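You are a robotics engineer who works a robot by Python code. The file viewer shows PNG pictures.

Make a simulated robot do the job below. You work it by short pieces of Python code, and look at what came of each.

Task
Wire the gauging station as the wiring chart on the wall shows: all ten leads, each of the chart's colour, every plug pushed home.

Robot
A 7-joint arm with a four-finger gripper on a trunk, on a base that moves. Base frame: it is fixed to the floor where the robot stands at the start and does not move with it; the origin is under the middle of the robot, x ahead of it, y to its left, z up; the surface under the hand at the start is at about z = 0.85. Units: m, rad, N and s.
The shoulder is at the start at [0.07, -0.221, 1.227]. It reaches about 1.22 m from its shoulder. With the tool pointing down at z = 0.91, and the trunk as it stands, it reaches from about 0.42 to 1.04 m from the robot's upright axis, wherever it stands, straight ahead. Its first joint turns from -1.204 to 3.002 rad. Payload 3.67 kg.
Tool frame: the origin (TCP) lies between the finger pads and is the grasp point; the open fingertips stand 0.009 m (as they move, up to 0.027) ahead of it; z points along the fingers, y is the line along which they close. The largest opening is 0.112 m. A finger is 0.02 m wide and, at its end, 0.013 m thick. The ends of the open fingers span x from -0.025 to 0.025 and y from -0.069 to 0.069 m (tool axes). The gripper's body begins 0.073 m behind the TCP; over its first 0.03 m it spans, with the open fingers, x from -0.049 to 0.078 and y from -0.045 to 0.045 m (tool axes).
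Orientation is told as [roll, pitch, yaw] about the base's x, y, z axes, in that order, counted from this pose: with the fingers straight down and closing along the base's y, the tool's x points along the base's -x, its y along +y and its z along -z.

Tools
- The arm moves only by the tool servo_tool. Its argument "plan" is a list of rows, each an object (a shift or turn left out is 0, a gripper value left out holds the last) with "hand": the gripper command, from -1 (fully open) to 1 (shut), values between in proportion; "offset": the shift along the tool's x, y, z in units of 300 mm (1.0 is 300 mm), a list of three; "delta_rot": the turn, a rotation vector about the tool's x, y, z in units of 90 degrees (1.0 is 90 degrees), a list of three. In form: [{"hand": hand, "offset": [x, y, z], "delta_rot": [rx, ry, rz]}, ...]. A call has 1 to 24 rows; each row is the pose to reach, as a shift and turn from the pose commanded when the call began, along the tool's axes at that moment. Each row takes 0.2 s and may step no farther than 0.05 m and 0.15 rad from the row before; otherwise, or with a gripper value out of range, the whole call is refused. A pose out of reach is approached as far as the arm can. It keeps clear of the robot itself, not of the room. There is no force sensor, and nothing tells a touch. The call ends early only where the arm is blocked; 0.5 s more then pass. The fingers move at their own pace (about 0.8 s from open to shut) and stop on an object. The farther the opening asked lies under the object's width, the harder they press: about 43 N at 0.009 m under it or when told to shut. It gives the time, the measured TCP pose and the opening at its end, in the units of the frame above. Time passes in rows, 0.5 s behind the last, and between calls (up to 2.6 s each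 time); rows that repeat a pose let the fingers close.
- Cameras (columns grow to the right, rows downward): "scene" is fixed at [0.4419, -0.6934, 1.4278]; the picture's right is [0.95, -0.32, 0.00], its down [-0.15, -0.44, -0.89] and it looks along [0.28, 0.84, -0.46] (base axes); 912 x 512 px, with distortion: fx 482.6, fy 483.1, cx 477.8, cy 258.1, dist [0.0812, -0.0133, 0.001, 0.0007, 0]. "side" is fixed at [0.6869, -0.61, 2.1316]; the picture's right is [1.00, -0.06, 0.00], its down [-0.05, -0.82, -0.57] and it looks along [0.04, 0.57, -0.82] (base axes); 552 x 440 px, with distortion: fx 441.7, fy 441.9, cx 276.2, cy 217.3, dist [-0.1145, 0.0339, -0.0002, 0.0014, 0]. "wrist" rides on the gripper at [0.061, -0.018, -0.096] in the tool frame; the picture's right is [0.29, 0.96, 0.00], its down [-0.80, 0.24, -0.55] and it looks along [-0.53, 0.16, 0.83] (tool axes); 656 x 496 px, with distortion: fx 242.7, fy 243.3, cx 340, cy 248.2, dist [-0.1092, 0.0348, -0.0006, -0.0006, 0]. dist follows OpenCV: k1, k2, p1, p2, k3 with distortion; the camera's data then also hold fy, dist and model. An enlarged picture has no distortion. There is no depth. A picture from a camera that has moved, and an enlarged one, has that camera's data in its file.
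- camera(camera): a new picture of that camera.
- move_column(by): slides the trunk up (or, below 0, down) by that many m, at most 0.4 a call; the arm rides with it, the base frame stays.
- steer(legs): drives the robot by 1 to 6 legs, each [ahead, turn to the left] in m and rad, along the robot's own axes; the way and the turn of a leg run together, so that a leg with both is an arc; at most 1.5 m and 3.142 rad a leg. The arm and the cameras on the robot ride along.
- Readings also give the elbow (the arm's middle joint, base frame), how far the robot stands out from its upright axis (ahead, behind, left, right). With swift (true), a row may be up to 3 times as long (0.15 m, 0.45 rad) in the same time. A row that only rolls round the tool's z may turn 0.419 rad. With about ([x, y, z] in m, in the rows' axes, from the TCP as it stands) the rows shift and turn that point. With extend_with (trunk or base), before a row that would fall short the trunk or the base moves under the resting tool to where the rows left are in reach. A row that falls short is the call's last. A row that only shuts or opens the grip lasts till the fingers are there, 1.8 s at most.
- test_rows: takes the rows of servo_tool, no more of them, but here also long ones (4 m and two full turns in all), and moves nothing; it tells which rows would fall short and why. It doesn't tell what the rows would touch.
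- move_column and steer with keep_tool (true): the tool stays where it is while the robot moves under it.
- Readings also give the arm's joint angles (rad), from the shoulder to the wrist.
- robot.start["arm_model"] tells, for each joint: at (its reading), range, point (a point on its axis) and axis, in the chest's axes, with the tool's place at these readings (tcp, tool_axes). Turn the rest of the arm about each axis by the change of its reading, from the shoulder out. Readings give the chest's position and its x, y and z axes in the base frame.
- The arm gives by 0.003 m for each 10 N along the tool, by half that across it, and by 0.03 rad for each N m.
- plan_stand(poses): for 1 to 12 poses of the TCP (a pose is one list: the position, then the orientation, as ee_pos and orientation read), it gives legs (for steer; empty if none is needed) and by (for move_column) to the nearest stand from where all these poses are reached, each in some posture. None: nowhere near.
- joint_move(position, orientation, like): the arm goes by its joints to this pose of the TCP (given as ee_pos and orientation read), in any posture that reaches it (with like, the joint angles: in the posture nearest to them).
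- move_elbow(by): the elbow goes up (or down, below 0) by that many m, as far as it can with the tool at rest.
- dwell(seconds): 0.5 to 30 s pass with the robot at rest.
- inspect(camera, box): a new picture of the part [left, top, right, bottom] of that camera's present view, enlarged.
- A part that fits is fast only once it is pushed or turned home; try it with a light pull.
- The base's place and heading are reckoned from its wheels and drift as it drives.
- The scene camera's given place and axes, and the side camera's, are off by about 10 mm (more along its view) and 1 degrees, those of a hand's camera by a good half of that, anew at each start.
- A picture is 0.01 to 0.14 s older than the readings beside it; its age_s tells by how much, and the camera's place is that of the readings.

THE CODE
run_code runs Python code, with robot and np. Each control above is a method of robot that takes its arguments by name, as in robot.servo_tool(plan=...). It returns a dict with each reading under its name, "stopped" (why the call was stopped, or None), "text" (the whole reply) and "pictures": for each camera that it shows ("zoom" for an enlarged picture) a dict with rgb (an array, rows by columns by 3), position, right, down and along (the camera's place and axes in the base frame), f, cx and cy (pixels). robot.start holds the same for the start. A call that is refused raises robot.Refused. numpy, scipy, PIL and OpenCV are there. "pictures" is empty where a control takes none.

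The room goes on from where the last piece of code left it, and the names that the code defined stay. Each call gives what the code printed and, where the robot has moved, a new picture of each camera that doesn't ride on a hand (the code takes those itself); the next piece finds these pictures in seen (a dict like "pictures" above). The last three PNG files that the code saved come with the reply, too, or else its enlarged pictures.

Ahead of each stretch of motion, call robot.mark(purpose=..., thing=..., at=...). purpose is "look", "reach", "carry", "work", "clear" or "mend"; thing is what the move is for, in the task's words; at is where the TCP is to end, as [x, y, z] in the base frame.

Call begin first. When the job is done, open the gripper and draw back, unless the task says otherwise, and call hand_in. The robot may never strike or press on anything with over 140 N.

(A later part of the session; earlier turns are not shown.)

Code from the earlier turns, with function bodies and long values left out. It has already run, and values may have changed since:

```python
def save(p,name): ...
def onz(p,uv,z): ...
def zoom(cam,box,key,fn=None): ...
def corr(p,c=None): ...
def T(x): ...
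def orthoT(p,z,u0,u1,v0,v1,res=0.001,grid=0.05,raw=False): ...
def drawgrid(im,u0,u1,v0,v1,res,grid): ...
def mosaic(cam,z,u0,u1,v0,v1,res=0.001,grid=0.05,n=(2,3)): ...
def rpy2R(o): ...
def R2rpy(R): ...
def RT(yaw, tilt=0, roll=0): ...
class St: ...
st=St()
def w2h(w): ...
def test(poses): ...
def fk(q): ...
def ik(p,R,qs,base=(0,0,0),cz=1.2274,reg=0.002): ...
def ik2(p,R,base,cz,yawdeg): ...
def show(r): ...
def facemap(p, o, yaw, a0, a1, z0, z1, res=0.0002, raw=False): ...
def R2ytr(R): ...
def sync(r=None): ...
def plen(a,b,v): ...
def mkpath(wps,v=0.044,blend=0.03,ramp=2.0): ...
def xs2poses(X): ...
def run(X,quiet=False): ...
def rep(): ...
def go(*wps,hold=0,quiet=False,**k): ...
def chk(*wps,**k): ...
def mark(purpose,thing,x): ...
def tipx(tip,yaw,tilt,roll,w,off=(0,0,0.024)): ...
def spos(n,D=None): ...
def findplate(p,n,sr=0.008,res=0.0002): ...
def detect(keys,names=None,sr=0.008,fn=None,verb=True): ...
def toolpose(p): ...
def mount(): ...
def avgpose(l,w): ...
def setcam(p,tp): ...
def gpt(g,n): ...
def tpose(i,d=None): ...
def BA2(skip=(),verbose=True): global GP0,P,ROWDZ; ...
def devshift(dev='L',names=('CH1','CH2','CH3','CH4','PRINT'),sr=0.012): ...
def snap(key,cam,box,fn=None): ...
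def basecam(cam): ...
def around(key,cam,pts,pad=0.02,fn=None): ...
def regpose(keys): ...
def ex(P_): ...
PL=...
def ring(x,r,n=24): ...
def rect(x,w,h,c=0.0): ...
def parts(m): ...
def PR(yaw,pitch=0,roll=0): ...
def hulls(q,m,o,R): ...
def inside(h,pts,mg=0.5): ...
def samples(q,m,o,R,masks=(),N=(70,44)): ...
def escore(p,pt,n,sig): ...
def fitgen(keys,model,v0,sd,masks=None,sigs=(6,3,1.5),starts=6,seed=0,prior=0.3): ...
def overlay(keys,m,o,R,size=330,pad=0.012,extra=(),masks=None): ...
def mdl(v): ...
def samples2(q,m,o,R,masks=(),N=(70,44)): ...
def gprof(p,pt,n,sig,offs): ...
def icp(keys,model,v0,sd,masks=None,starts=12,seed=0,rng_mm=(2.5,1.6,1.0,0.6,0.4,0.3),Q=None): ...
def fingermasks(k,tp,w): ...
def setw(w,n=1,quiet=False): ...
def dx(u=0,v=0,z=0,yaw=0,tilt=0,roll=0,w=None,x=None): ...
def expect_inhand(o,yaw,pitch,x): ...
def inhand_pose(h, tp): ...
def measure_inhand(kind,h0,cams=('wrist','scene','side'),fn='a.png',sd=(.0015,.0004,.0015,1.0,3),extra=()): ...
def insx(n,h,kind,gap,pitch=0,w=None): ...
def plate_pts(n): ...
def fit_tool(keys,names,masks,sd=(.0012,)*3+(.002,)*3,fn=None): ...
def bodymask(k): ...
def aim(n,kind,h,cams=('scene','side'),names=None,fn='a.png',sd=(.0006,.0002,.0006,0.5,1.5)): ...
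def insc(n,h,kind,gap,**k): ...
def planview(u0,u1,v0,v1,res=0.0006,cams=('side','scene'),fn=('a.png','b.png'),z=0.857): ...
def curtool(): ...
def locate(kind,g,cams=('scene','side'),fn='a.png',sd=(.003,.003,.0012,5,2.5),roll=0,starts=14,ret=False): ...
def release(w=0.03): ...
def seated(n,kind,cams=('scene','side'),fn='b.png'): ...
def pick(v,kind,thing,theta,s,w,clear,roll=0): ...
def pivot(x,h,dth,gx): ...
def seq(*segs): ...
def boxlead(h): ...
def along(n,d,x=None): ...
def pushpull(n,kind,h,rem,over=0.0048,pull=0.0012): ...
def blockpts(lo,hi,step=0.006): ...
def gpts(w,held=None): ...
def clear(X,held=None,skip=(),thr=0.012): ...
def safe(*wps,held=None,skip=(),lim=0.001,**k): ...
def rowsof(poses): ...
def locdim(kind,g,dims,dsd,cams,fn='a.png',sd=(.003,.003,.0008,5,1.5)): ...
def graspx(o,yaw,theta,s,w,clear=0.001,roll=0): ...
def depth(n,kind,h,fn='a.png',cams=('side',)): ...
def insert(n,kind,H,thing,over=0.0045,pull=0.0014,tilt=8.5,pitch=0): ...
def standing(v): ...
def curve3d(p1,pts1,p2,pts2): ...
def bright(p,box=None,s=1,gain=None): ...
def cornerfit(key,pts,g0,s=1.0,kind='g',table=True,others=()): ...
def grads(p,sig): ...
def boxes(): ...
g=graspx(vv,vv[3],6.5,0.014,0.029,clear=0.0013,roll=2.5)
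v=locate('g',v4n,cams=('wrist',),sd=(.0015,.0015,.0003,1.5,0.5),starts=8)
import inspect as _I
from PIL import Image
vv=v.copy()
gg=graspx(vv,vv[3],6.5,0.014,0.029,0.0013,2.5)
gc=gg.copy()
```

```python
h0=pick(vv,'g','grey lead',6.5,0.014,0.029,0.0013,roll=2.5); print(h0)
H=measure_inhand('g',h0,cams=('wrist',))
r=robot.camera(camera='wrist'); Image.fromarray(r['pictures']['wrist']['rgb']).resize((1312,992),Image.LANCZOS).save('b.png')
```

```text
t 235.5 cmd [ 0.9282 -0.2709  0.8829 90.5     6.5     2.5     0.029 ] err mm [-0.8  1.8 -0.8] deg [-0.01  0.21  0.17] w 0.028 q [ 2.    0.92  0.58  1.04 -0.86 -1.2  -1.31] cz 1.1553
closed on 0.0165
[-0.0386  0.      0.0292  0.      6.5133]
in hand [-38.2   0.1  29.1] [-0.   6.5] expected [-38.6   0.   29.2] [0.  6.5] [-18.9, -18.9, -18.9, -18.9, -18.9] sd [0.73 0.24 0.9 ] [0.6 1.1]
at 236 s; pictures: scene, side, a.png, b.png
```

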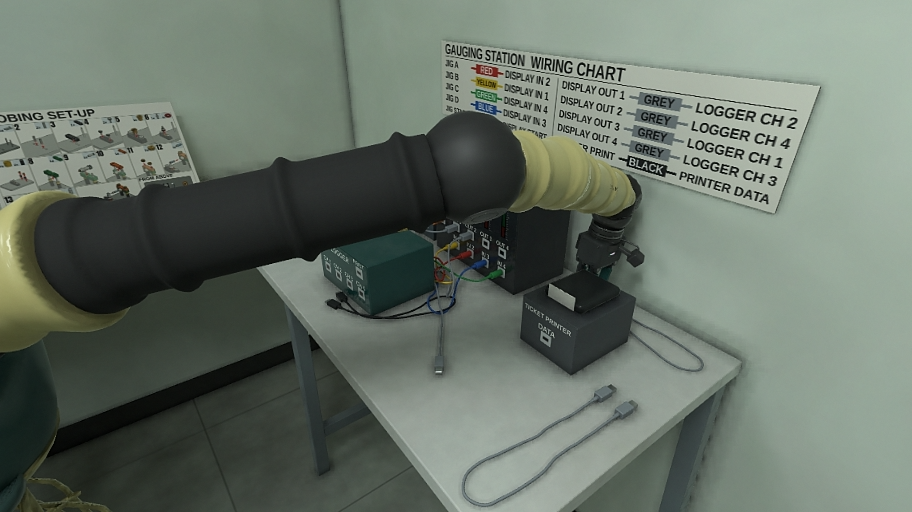

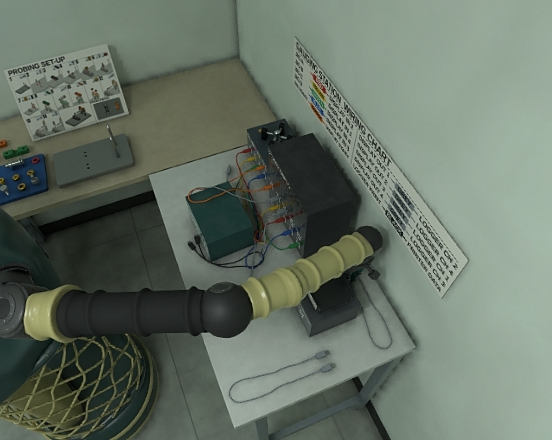

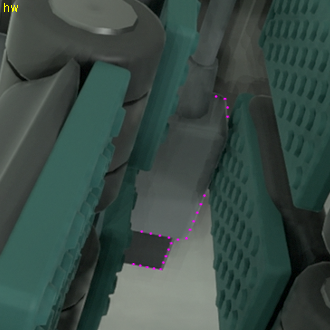

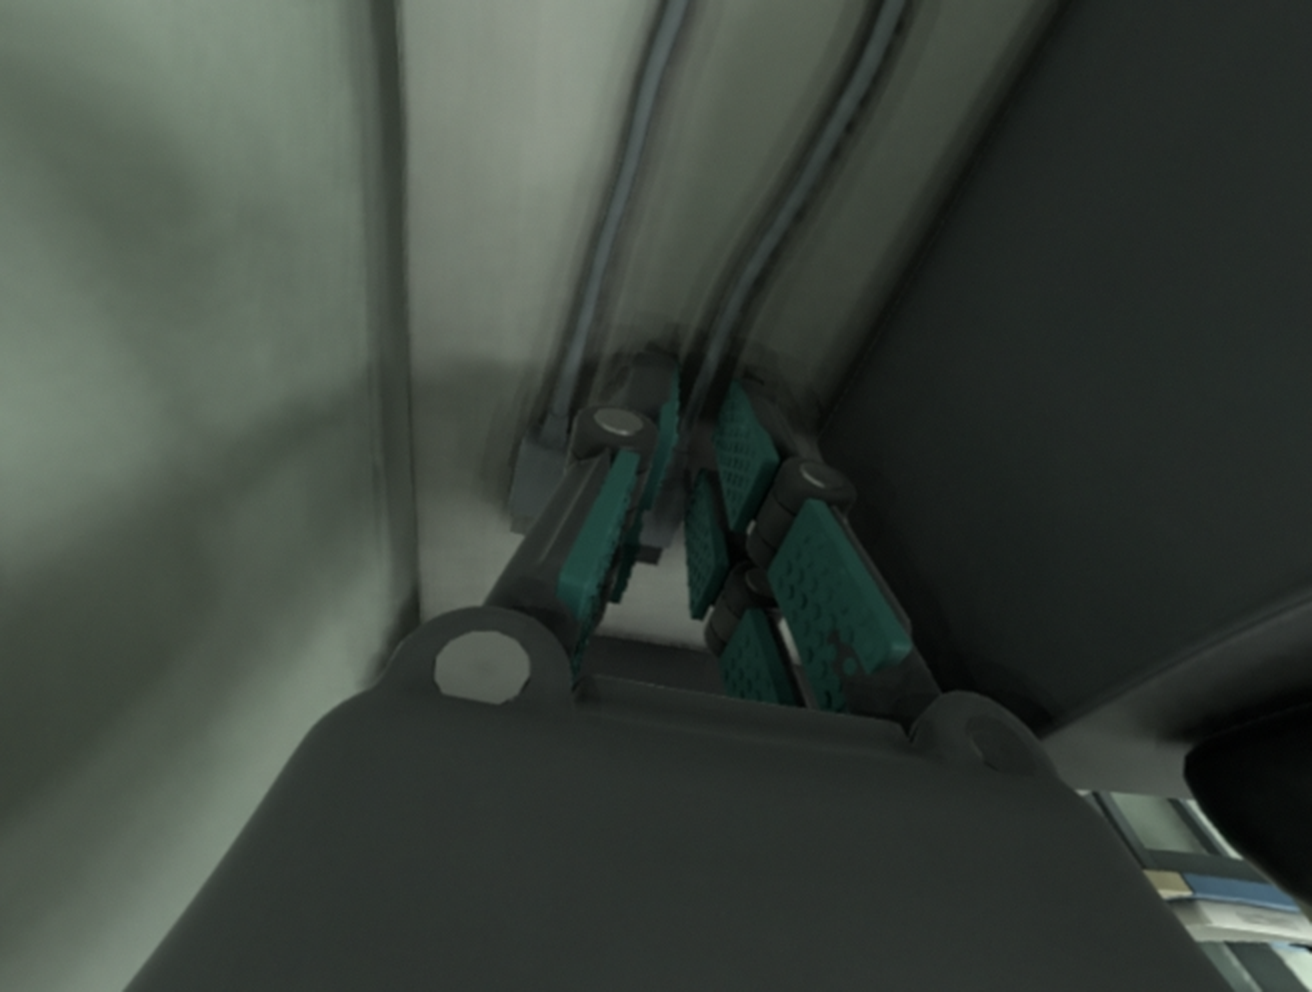

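```python
st.off=np.array([-0.0005,0.0003,0.0005]); st.doff=np.zeros(3)
h0=H.copy(); pre=insc('OUT4',h0,'g',0.008); print(pre)
w=st.x[6]
wps=[dx(z=0.03,v=0.003),np.r_[0.926,-0.25,0.968,90,6.5,1,w],np.r_[0.86,-0.235,0.972,85,6.5,0,w],np.r_[0.775,-0.225,0.972,55,6.5,0,w],np.r_[0.738,-0.15,0.97,8,6.5,0,w],dx(u=-0.012,x=pre),pre]
X=mkpath(wps,v=0.04); print(len(X),clear(X,('g',h0),thr=0.02)); print(chk(*wps,v=0.04)[:300])
```

```text
[ 0.759  -0.114   0.9652 -0.4072  6.4773  0.      0.005 ]
17 {'body/P': (4.5, 0), 'body/Ptop': (16.5, 2), 'fing/P': (5.8, 3), 'fing/Ptop': (13.5, 3), 'plug/D': (7.5, 16)}
every row is in reach
at 236 s; pictures: scene, side
```

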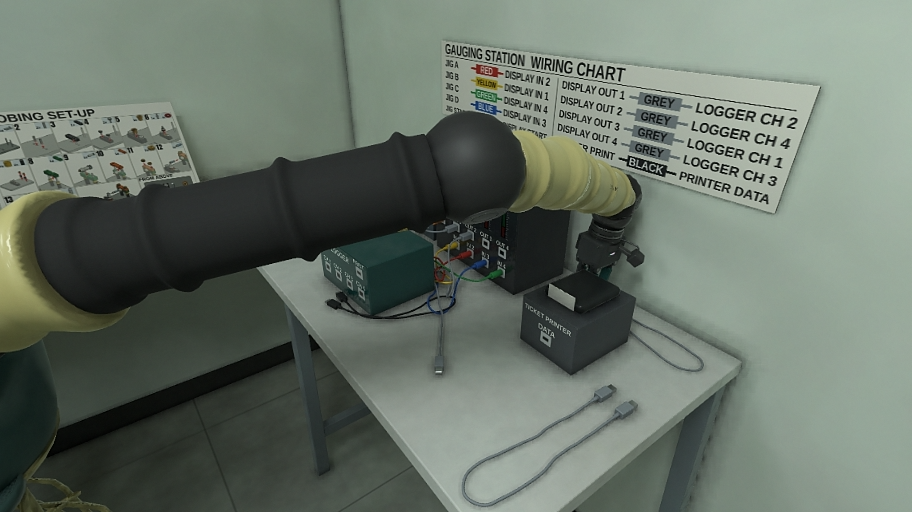

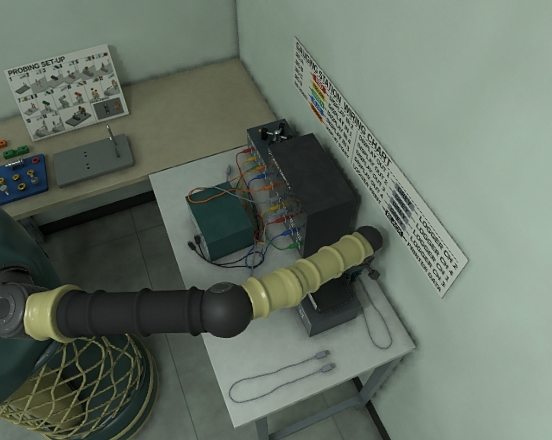

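```python
wps=[dx(z=0.03,v=0.004),np.r_[0.927,-0.238,0.97,90,6.5,1,w],np.r_[0.86,-0.227,0.975,85,6.5,0,w],np.r_[0.775,-0.22,0.975,55,6.5,0,w],np.r_[0.738,-0.15,0.97,8,6.5,0,w],dx(u=-0.012,x=pre),pre]
print(clear(mkpath(wps,v=0.04),('g',h0),thr=0.02))
mark('carry','grey lead to DISPLAY OUT 4',pre); safe(*wps,held=('g',h0),v=0.04)
H=aim('OUT4','g',h0,sd=(.0015,.0003,.0015,0.5,2)); print(boxlead(H),st.off,st.doff)
```

```text
{'body/P': (4.5, 0), 'body/Ptop': (17.4, 2), 'fing/P': (8.2, 2), 'plug/D': (7.5, 16)}
clear {'body/P': (4.5, 0), 'fing/P': (8.2, 2), 'plug/D': (7.5, 16)} | every row is in reach
t 239.9 cmd [ 0.759  -0.114   0.9652 -0.4072  6.4773  0.      0.005 ] err mm [-0.1 -1.2 -1.4] deg [ 0.   -0.23  0.06] w 0.0165 q [ 2.49  0.76  0.22  1.76 -1.04 -0.89  0.86] cz 1.156
tool fit: true-cmd mm [-0.8 -0.8 -0.2] deg [-0.   -0.16  0.06] inliers 93 / 124
in hand [-37.7   0.   28.4] [-0.2  6.1] was [-38.2   0.1  29.1] [-0.   6.5] [-55.6, -55.5, -55.4] | tip-socket mm (in,left,up) [-9.  -1.2 -0.1] axis deg (left,up) [-0.1  0.2]
-0.0005098791496198681 [-0.0008 -0.0008 -0.0002] [-0.0042 -0.1604  0.0615]
at 240 s; pictures: scene, side, a.png
```

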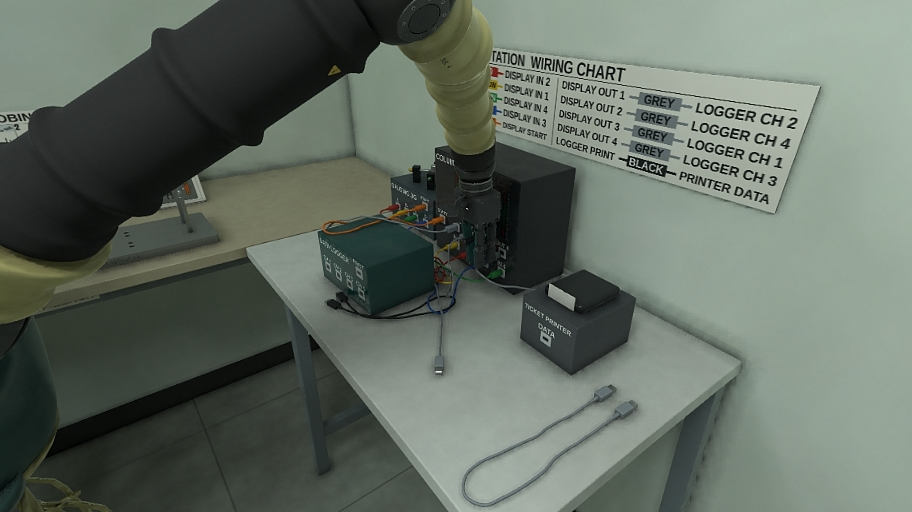

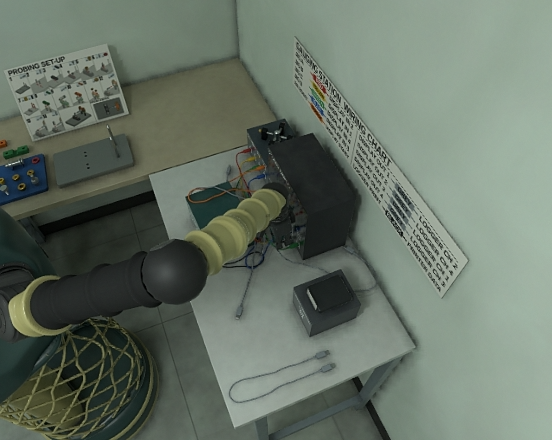

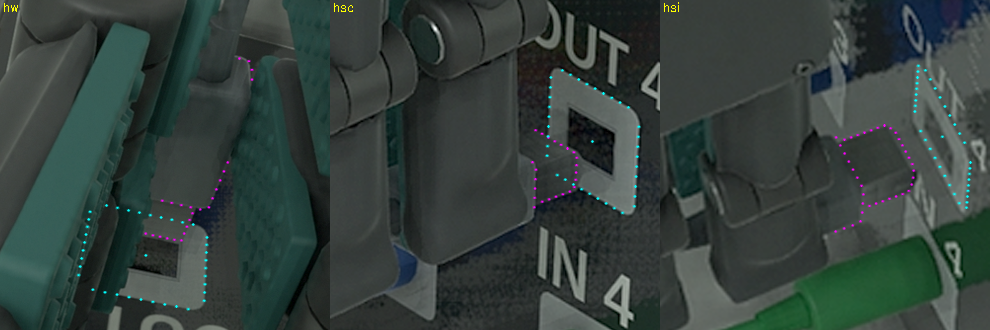

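```python
Hl=H.copy(); Hl[4]+=0.7; print(boxlead(Hl))
H=insert('OUT4','g',H,'grey lead in DISPLAY OUT 4',pitch=0.7)
im=seated('OUT4','g')
```

```text
-0.001877648179118778
t 241.5 cmd [ 0.7845 -0.1131  0.9648 -0.2957  6.9352 -0.0615  0.005 ] err mm [-4.4  1.4  0.2] deg [-0.39 -0.86 -0.39] w 0.0159 q [ 2.45  0.74  0.25  1.7  -1.02 -0.91  0.83] cz 1.1574
tool fit: true-cmd mm [-5.2  0.2  0.6] deg [-0.4  -0.83 -0.34] inliers 101 / 156
body front - socket mm (in,left,up) [-0.23  0.5   0.2 ]
push deflection mm 4.4
tool fit: true-cmd mm [ 0.4 -0.1  0.1] deg [-0.29 -0.33 -0.29] inliers 102 / 157
body front - socket mm (in,left,up) [-0.18  0.34  0.07]
OUT4 holds
OUT4 seated mm [-1.16  0.09  0.05] [-0.2 -0.2] [-8.9, -8.9] sd 0.26
at 242 s; pictures: scene, side, b.png
```

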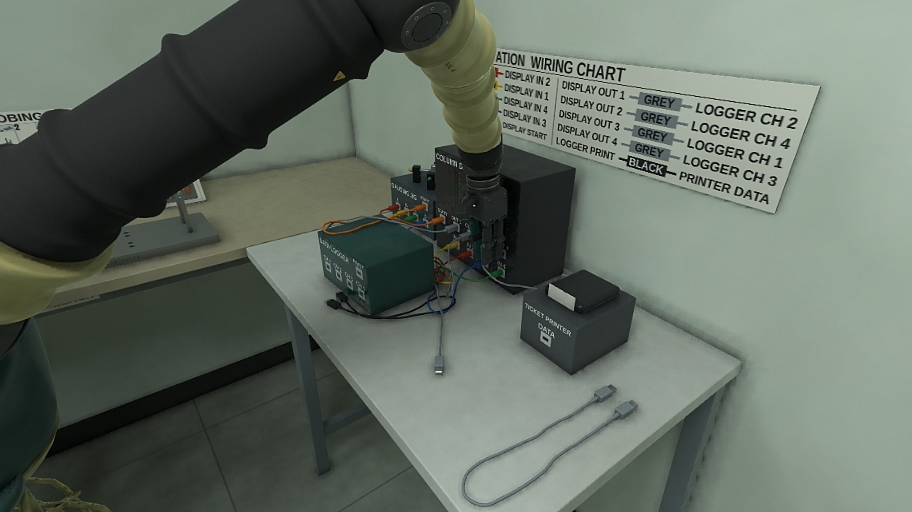

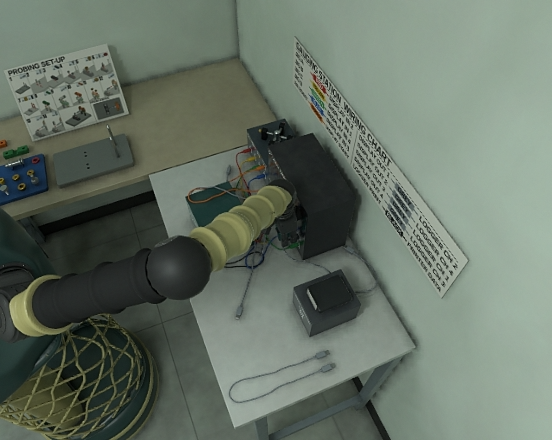

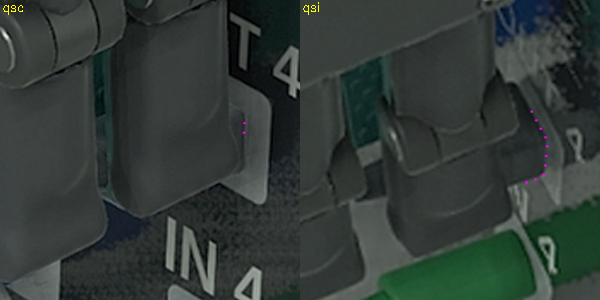

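```python
off_save=st.off.copy()
va,ia=locate('g',[0.745,-0.469,0.8571,-3,0],ret=True,sd=(.003,.003,.0005,5,1))
vb,ib=locate('g',[0.744,-0.511,0.8571,-3,0],ret=True,sd=(.003,.003,.0005,5,1))
save(np.vstack([ia,ib]),'a.png'); st.off=off_save
for vq in (va,vb):
    gq=graspx(vq,vq[3],6.5,0.014,0.03,0.0006); print(gq, clear([gq]*1,thr=0.02) if 0 else '')
    x0=st.x.copy(); st.x=dx(z=0.1,x=gq); print(clear([gq],thr=0.02)); st.x=x0
print(robot.start['arm_model'] if 0 else '')
```

```text
plug [ 0.7451 -0.4692  0.8576 -2.669   0.5785] [-85.2, -85.2, -85.2, -84.7, -84.7] sd [0.17 0.13 0.24] [0.4 0.6]
plug [ 0.7429 -0.5111  0.8576 -2.5262  0.3799] [-81.9, -81.9, -81.9, -81.9, -81.9] sd [0.18 0.12 0.25] [0.3 0.6]
[ 0.7035 -0.4672  0.8811 -2.669   6.5     0.      0.03  ] 
{'body/P': (17.3, 0)}
[ 0.7012 -0.5093  0.8811 -2.5262  6.5     0.      0.03  ] 
{}
at 242 s; pictures: a.png
```

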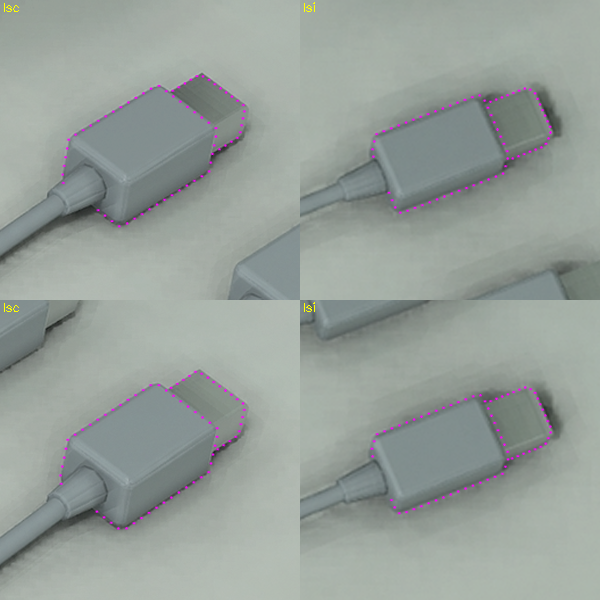

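```python
va[2]=0.8571; va[4]=0
g=graspx(va,va[3],6.5,0.014,0.03,0.0006); hov=dx(z=0.028,x=g)
mark('clear','grey lead',dx(u=-0.01,z=0.03)); release(0.028)
mark('reach','grey lead',hov)
wps=[dx(u=-0.008,z=0.028),np.r_[0.73,-0.17,1.01,-1,6.5,0,0.03],np.r_[0.665,-0.30,1.0,-2,6.5,0,0.03],np.r_[0.675,-0.455,0.955,-2.6,6.5,0,0.03],hov]
safe(*wps,skip=('OUT4',),blend=0.04)
v=locate('g',va,cams=('wrist','scene','side'),sd=(.002,.002,.0004,3,1)); print(st.off,T(st.last['elbow']))
ims=[seated(n,'g',fn=None) for n in ('OUT4','OUT2','OUT1')]; save(np.vstack(ims),'b.png')
```

```text
clear {'box/D': (3.7, 0)} | every row is in reach
t 246.9 cmd [ 0.7035 -0.4672  0.9091 -2.669   6.5     0.      0.03  ] err mm [-3.1 -0.1  1.4] deg [ 0.12 -0.25 -0.11] w 0.0297 q [ 2.79  0.79 -0.58  1.75 -0.63 -0.6   0.1 ] cz 1.1568
plug [ 0.7469 -0.4699  0.8572 -2.5063  0.1483] [-37.4, -37.4, -37.4, -37.3, -37.3] sd [0.28 0.12 0.32] [0.5 0.7]
[-0.002  -0.0001  0.0011] [ 0.342  -0.4577  1.475 ]
OUT4 seated mm [-0.7  -0.06  0.02] [-0.4 -0.4] [-71.3, -71.2] sd 0.16
OUT2 seated mm [-0.54 -0.01  0.05] [0.4 0.4] [-78.0, -78.0] sd 0.15
OUT1 seated mm [-0.71 -0.19 -0.21] [-0.1  0. ] [-70.0, -70.0] sd 0.16
at 247 s; pictures: scene, side, a.png, b.png
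```

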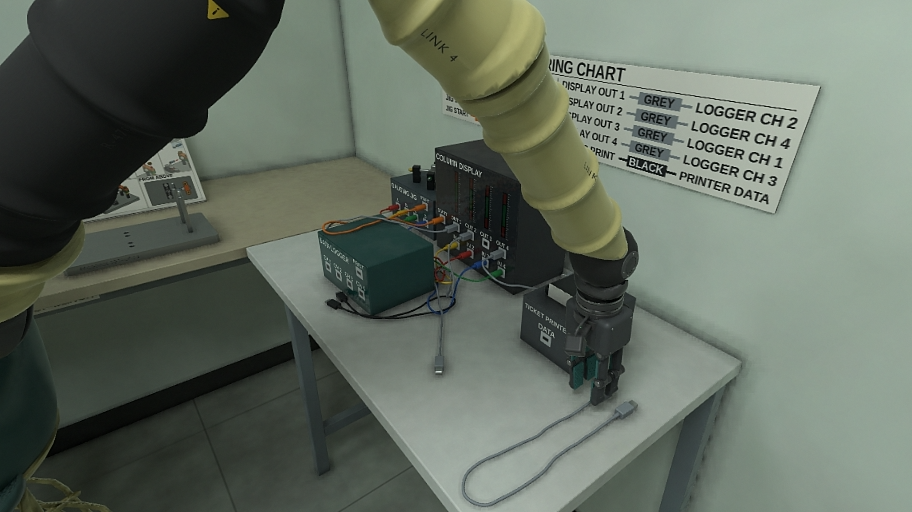

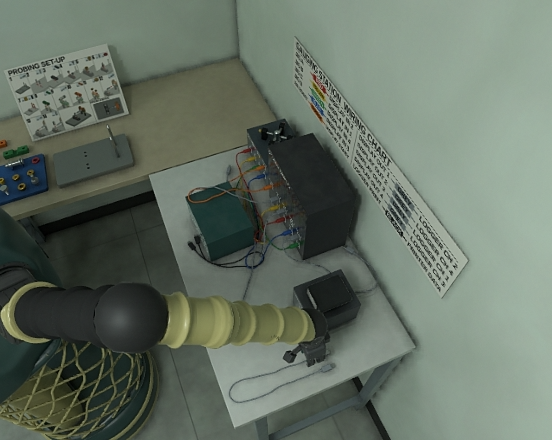

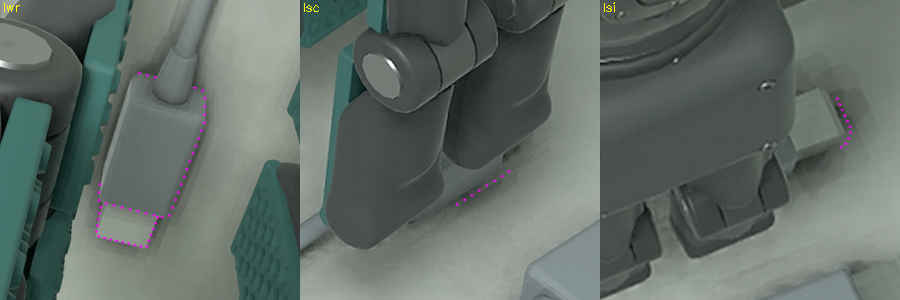

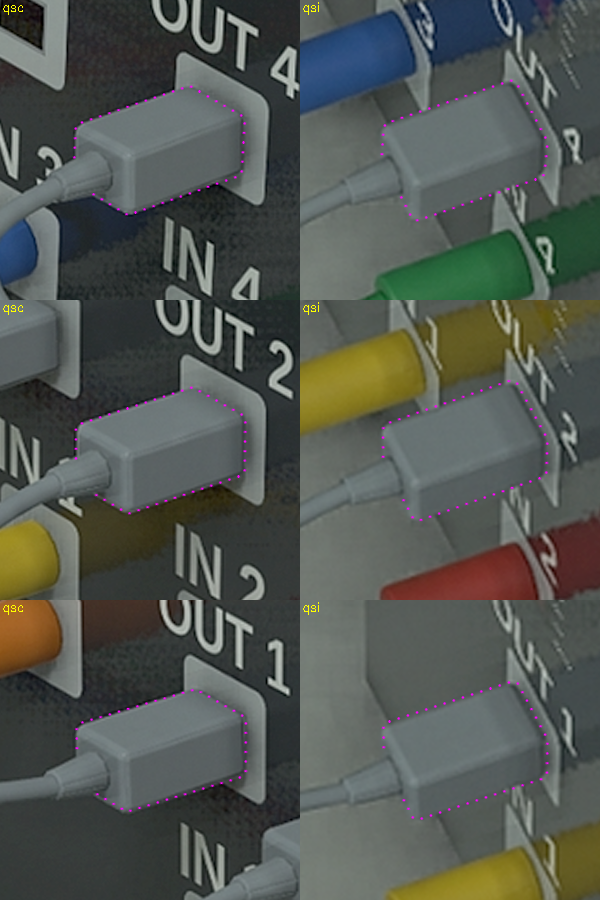

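```python
v[0]-=0.0004
h0=pick(v,'g','grey lead',6.5,0.014,0.03,0.0006); 
st.off=np.array([-0.0007,-0.0003,0.0002]); st.doff=np.zeros(3); w=st.x[6]
pre=insc('OUT3',h0,'g',0.008)
wps=[dx(z=0.03,u=-0.005),np.r_[0.65,-0.43,0.975,-2,6.5,0,w],np.r_[0.65,-0.27,1.0,-1,6.5,0,w],np.r_[0.725,-0.10,1.0,0,6.5,0,w],dx(u=-0.012,z=0.008,x=pre),pre]
mark('carry','grey lead to DISPLAY OUT 3',pre); safe(*wps,held=('g',h0),blend=0.04)
H=aim('OUT3','g',h0,sd=(.0015,.0003,.0015,0.5,2)); print(boxlead(H),st.off,st.doff)
```

```text
t 248.6 cmd [ 0.7069 -0.468   0.88   -2.5063  6.5     0.      0.03  ] err mm [-1.9  1.7  0.1] deg [-0.03 -0.25  0.  ] w 0.0297 q [ 2.73  0.81 -0.56  1.74 -0.63 -0.56  0.1 ] cz 1.1568
closed on 0.0159
clear {'plug/D': (7.3, 13)} | every row is in reach
t 252.7 cmd [ 0.7593 -0.0574  0.9648 -0.4504  6.3517  0.      0.005 ] err mm [-1.7 -0.7  0.4] deg [-0.06 -0.11  0.11] w 0.0159 q [ 2.47  0.26 -0.13  1.74 -0.24 -0.6   0.37] cz 1.1564
tool fit: true-cmd mm [-1.6 -0.9 -0.2] deg [-0.05 -0.1   0.13] inliers 73 / 113
in hand [-38.6  -0.   26.6] [-0.1  5.7] was [-38.7   0.   28.5] [0.  6.4] [-61.1, -60.6, -60.5] | tip-socket mm (in,left,up) [-9.3 -0.7  1.4] axis deg (left,up) [-0.2  0.5]
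-0.000562131494009013 [-0.0016 -0.0009 -0.0002] [-0.0529 -0.1037  0.1288]
at 253 s; pictures: scene, side, a.png
```

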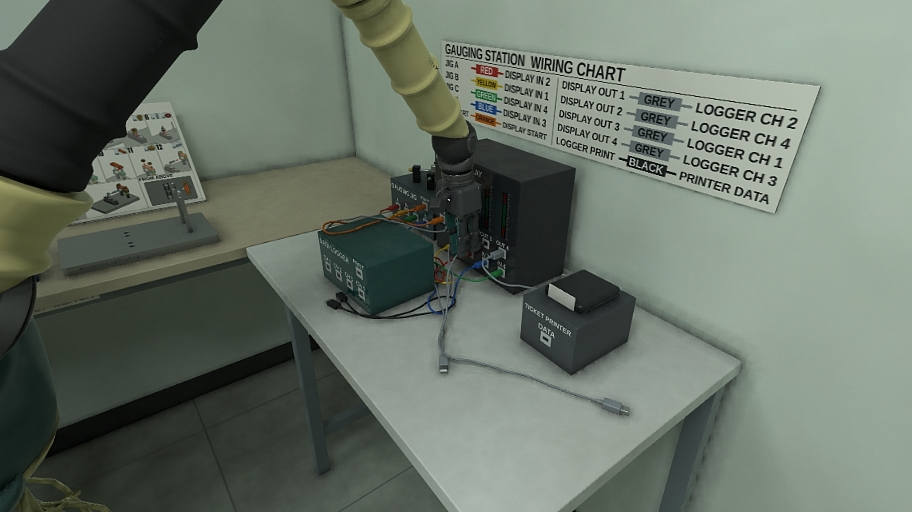

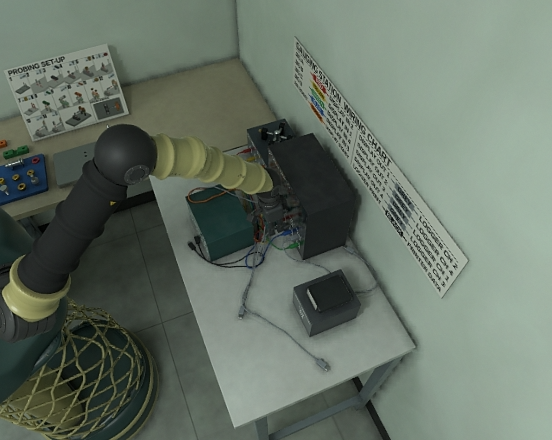

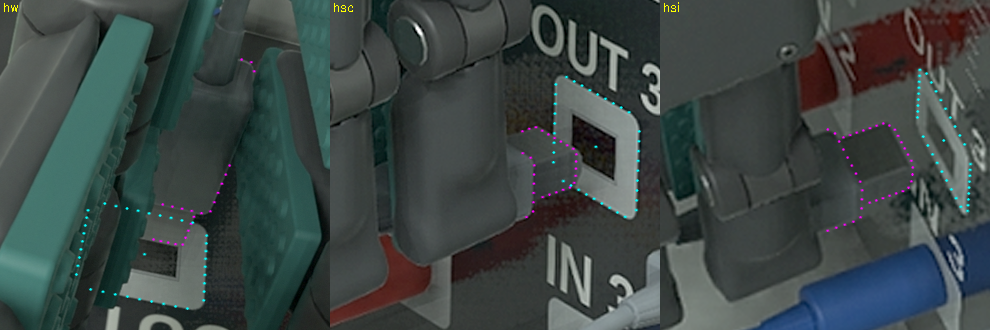

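```python
Hl=H.copy(); Hl[4]+=0.7; print(boxlead(Hl))
H=insert('OUT3','g',H,'grey lead in DISPLAY OUT 3',pitch=0.7)
im=seated('OUT3','g')
```

```text
-0.001907496414124769
t 254.3 cmd [ 0.7852 -0.057   0.9633 -0.2911  6.5359 -0.1288  0.005 ] err mm [-6.5 -0.5  0.4] deg [-0.47 -0.98  0.07] w 0.0159 q [ 2.44  0.27 -0.12  1.67 -0.23 -0.65  0.35] cz 1.1558
tool fit: true-cmd mm [-6.3 -0.5  0.8] deg [-0.41 -0.99  0.01] inliers 97 / 160
body front - socket mm (in,left,up) [-0.57  0.13  0.29]
push deflection mm 4.7
tool fit: true-cmd mm [-0.6 -0.5  0.3] deg [-0.37 -0.18  0.08] inliers 97 / 160
body front - socket mm (in,left,up) [-0.67  0.17  0.28]
OUT3 holds
OUT3 seated mm [-0.97  0.01  0.03] [-0.  -0.1] [-17.1, -17.1] sd 0.21
at 255 s; pictures: scene, side, b.png
```

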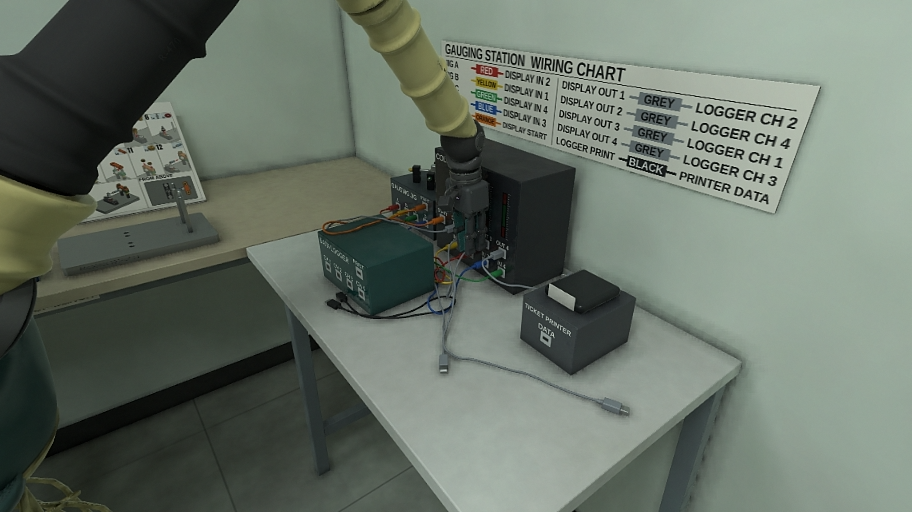

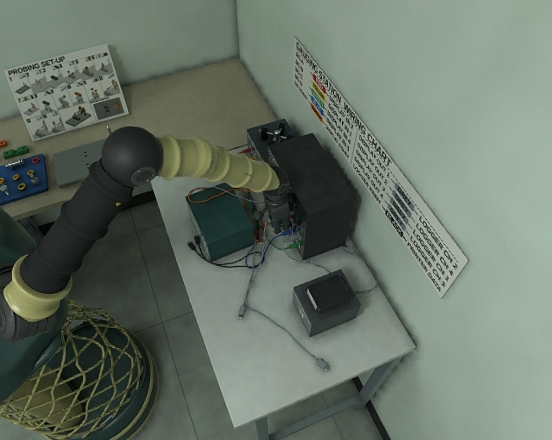

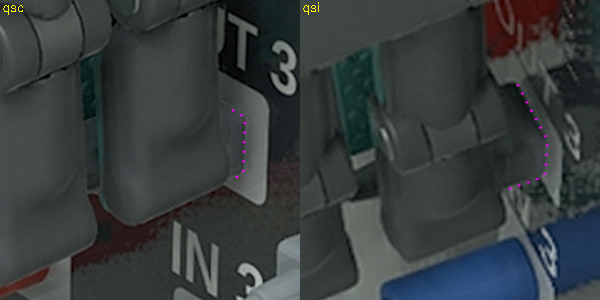

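```python
p=zoom('scene',[305,195,525,385],'t'); save(bright(p['rgb']) if 'bright' in globals() else p,'a.png')
p=zoom('side',[165,150,305,330],'t'); save(bright(p['rgb']),'b.png')
r=robot.camera(camera='wrist'); Image.fromarray(r['pictures']['wrist']['rgb']).resize((1312,992),Image.LANCZOS).save('c.png')
print({k:(np.round(T(c),3),hs) for k,(c,R,hs) in boxes().items() if len(k)<2})
```

```text
{'D': (array([ 0.901, -0.011,  0.982]), array([0.08  , 0.1485, 0.1315])), 'L': (array([0.611, 0.065, 0.909]), array([0.08 , 0.105, 0.058])), 'J': (array([0.913, 0.279, 0.909]), array([0.08  , 0.1055, 0.058 ])), 'P': (array([ 0.804, -0.342,  0.908]), array([0.0795, 0.066 , 0.057 ]))}
at 255 s; pictures: a.png, b.png, c.png
```

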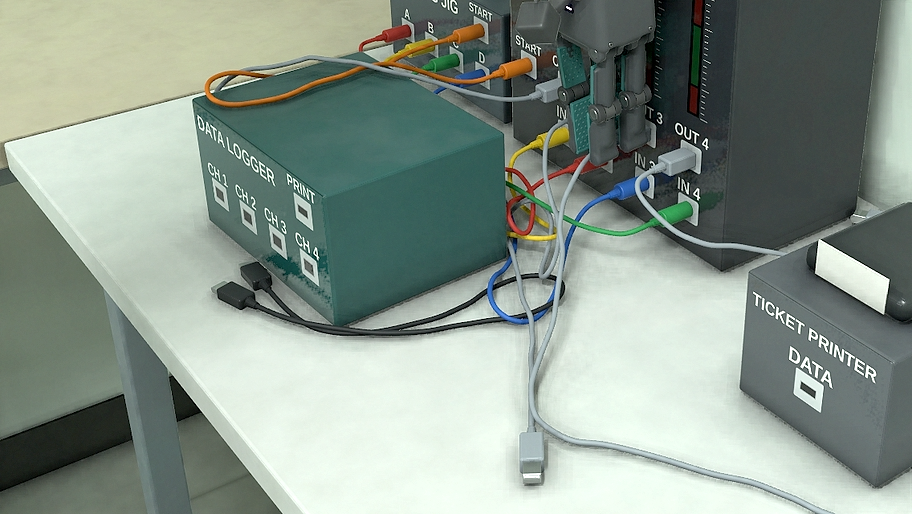

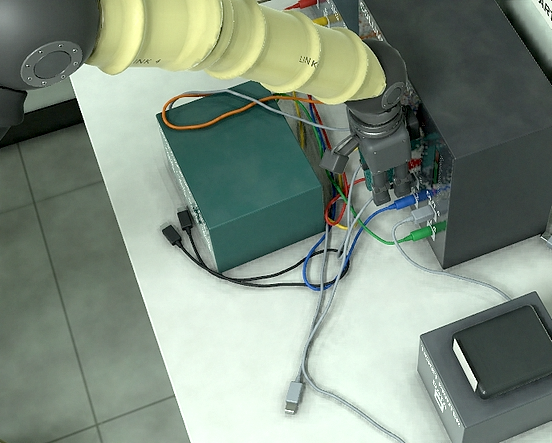

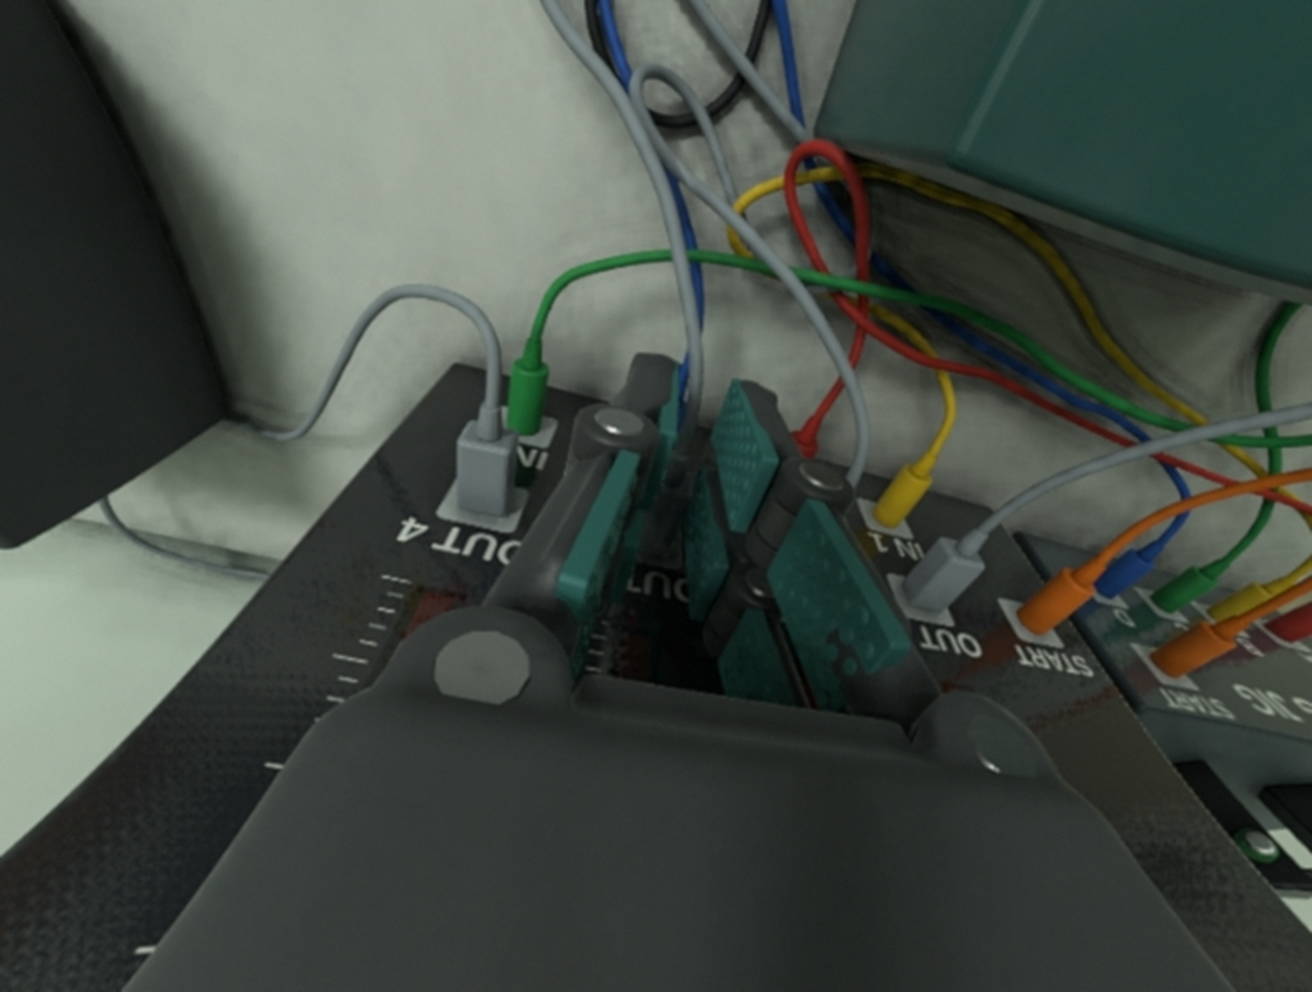

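```python
x0=np.r_[0.496,0.0635,0.915,2.6,4,0,0.078]
wps=[dx(u=-0.008,z=0.03),np.r_[0.72,-0.04,1.035,0,6,0,0.04],np.r_[0.52,0.055,1.035,2.6,4,0,0.078],dx(z=0.07,u=-0.006,x=x0),x0]
xs=st.x.copy(); st.x=dx(w=0.028); print(clear(mkpath(wps),skip=('OUT3',),thr=0.02)); st.x=xs
print(chk(*wps,dx(u=0.075,x=x0))[:400]); print(st.last['text'][-700:])
```

```text
{'body/D': (19.9, 0), 'box/D': (3.1, 0), 'fing/D': (14.3, 0), 'fing/L': (6.6, 9)}
every row is in reach
time: 255.1
ee_pos: [0.7526, 0.2038, 0.9622]
orientation: [-0.002, -0.113, 0.325]
width: 0.0159
joint angles: [2.442, 0.262, -0.127, 1.684, -0.234, -0.625, 0.36]
elbow: [0.4488, -0.0048, 1.5169]
joints allow a turn about the tool's z of: [3.665, -4.014]
trunk travel left (down, up): [-0.605, 0.235]
robot x, y, heading: [-0.1061, -0.0432, 0.775]
stands out: [0.829, 0.28, 0.3, 0.471]
chest position: [-0.1049, -0.0423, 1.157]
chest axes: [[0.7136, 0.7005, -0.0003], [-0.7005, 0.7136, 0.0007], [0.0007, -0.0003, 1.0]]
at 255 s; pictures: scene, side
```

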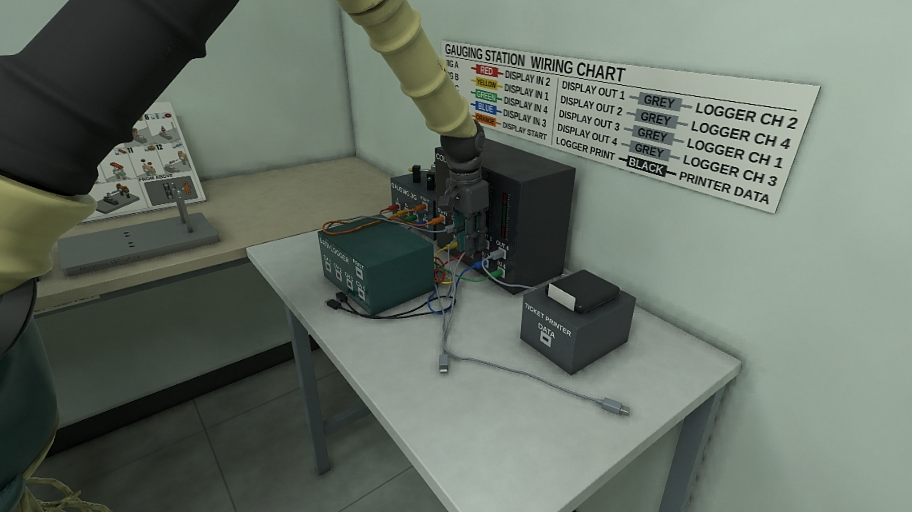

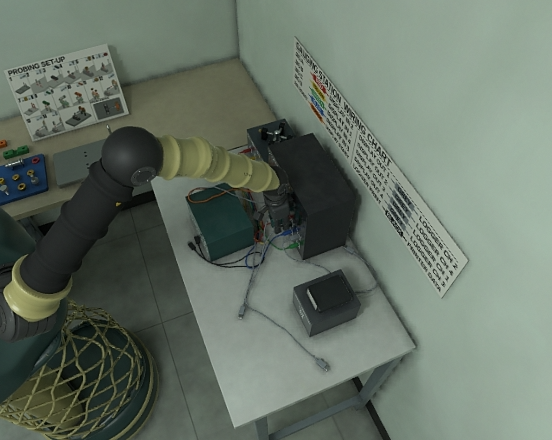

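```python
x0=np.r_[0.496,0.0635,0.915,2.6,4,0,0.07]
wps=[dx(u=-0.008,z=0.03,w=0.028),np.r_[0.72,-0.04,1.035,0,6,0,0.04],np.r_[0.51,0.055,1.04,2.6,4,0,0.07],dx(z=0.07,u=-0.01,x=x0),x0]
mark('clear','grey lead',dx(u=-0.01,z=0.03)); release(0.028)
mark('reach','data logger',x0); safe(*wps,skip=('OUT3',))
print(T(st.last['elbow'])); print(devshift())
r=robot.camera(camera='wrist'); Image.fromarray(bright(r['pictures']['wrist']['rgb'])).resize((1312,992),Image.LANCZOS).save('a.png')
im=seated('OUT3','g')
```

```text
clear {'box/D': (3.0, 0), 'fing/L': (8.2, 12)} | every row is in reach
t 259.1 cmd [0.496  0.0635 0.915  2.6    4.     0.     0.07  ] err mm [-2.2  0.3  1.5] deg [-0.08  0.01  0.17] w 0.0699 q [ 2.59 -0.04  0.05  2.26 -0.1  -0.27  0.56] cz 1.1566
[ 0.3103 -0.0268  1.5798]
{'CH4': array([0.7, 0.7, 0. ]), 'PRINT': array([0.8, 0.7, 0. ])}
OUT3 seated mm [-0.6  -0.03  0.08] [-0.1  0.1] [-75.7, -75.7] sd 0.16
at 259 s; pictures: scene, side, a.png, b.png
```

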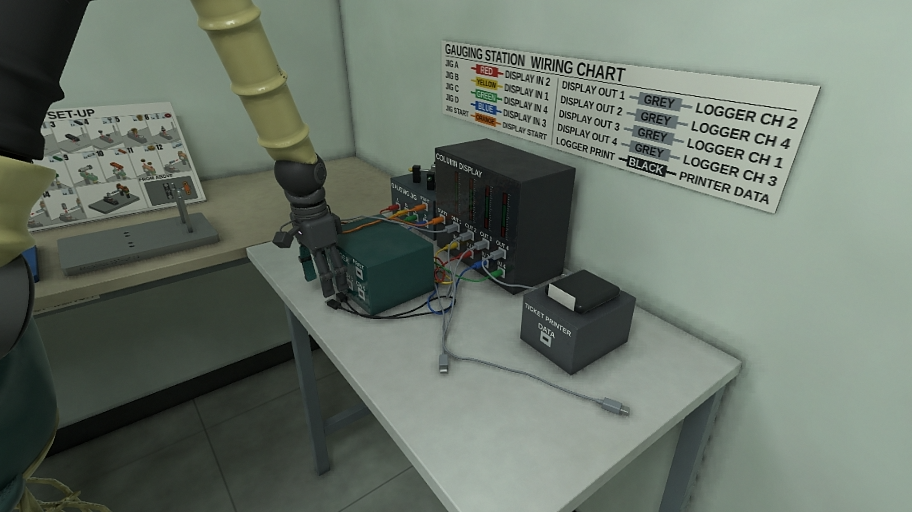

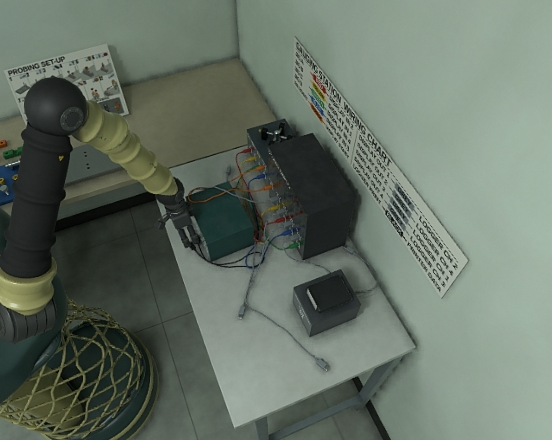

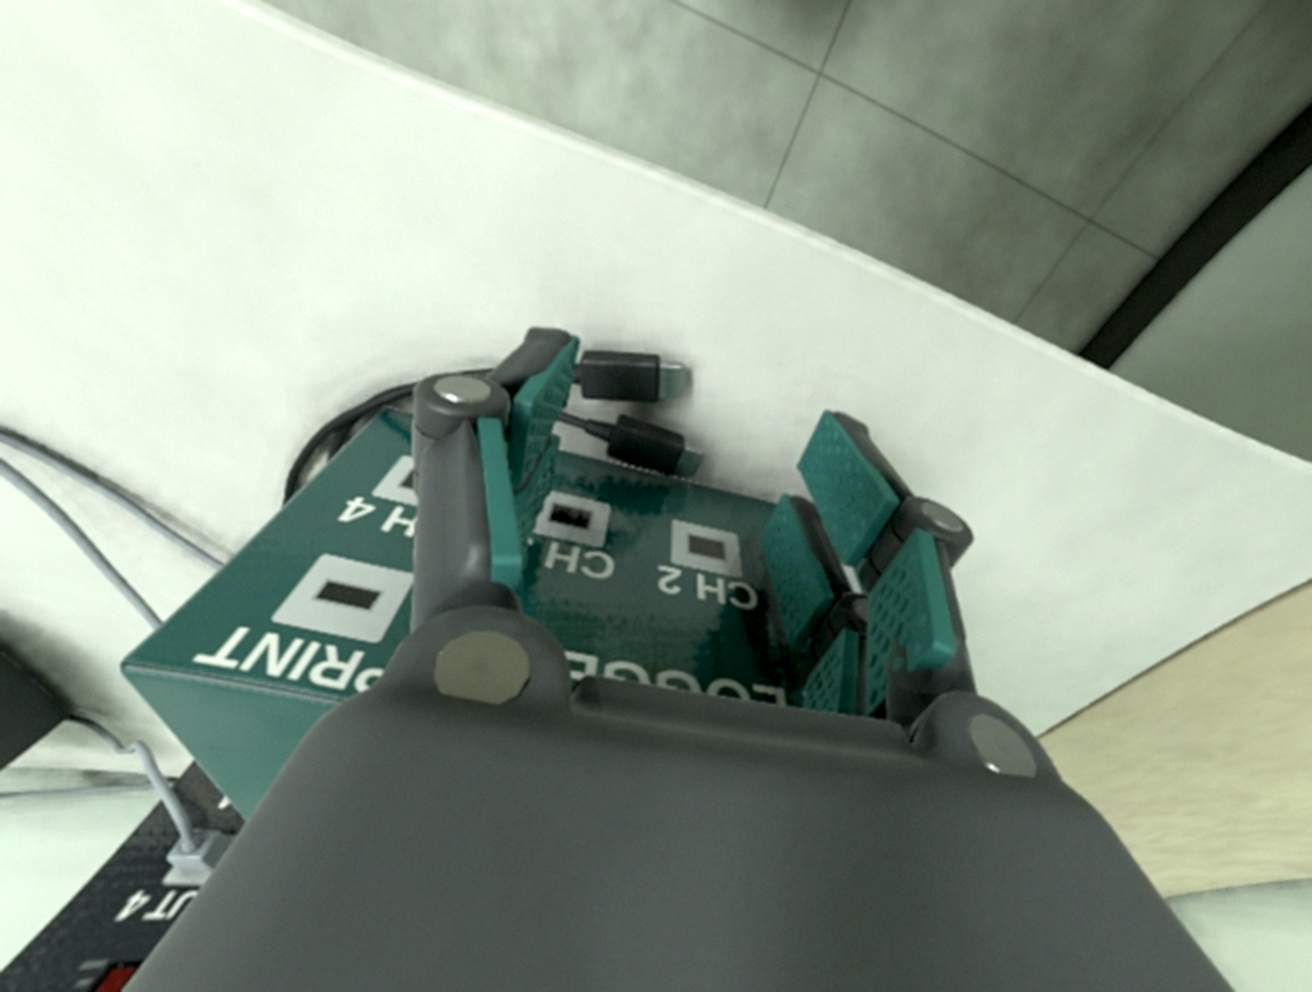

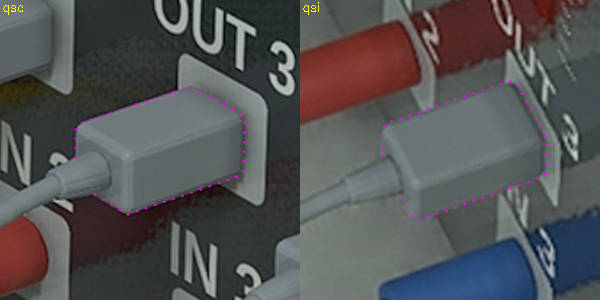

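```python
p=snap('t','wrist',[260,150,380,260],None); save(bright(p['rgb']),'c.png')
pc=corr(dict(basecam('wrist')))
for uv in [(330,189),(292,187),(345,190),(341,229),(306,219),(350,232)]:
    print(uv,T(onz(pc,uv,0.857)))
```

```text
(330, 189) [0.4932 0.0544 0.857 ]
(292, 187) [0.5006 0.0289 0.857 ]
(345, 190) [0.4904 0.0645 0.857 ]
(341, 229) [0.5219 0.0727 0.857 ]
(306, 219) [0.5223 0.0448 0.857 ]
(350, 232) [0.5221 0.0803 0.857 ]
at 259 s; pictures: c.png
```

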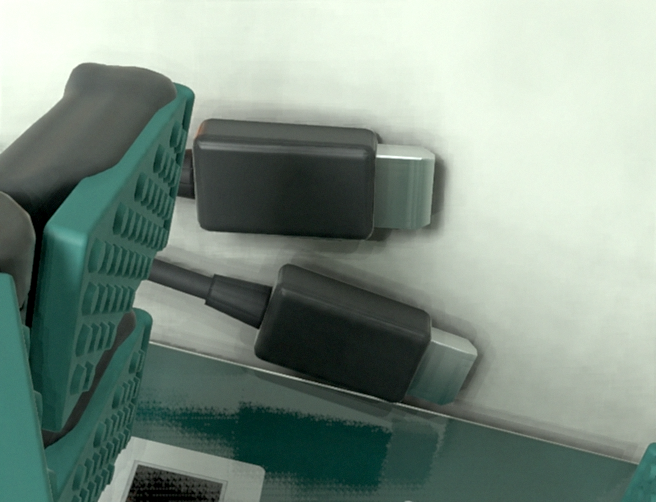

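```python
PL['k'].update(h=0.0055,Lb=0.027,Lp=0.009,ph=0.0026)
k2,i2=locdim('k',[0.4935,0.0535,0.8566,106,0],['w','h','Lb','pw','ph','Lp'],[.001,.001,.002,.001,.001,.002],('wrist','scene','side'))
k1,i1=locdim('k',[0.5225,0.0715,0.8566,91,0],['w','h','Lb','pw','ph','Lp'],[.001,.001,.002,.001,.001,.002],('wrist','scene','side'))
save(bright(np.vstack([i2,i1])),'a.png'); print(st.off)
```

```text
plug [  0.4925   0.0541   0.8559 104.6507   0.3092] {'w': 7.6, 'h': 4.81, 'Lb': 27.01, 'pw': 6.12, 'ph': 2.1, 'Lp': 9.38} [-106.3, -106.1, -95.8, -95.7, -95.7] [0.14 0.22 0.27 0.23 0.42 0.29]
plug [ 0.5206  0.0712  0.8563 87.8088 -0.0514] {'w': 7.34, 'h': 5.25, 'Lb': 27.03, 'pw': 5.99, 'ph': 2.13, 'Lp': 9.22} [-84.1, -81.0, -80.9, -79.9, -78.7] [0.19 0.29 0.28 0.33 0.56 0.3 ]
[-0.0017 -0.0002  0.0005]
at 259 s; pictures: a.png
```

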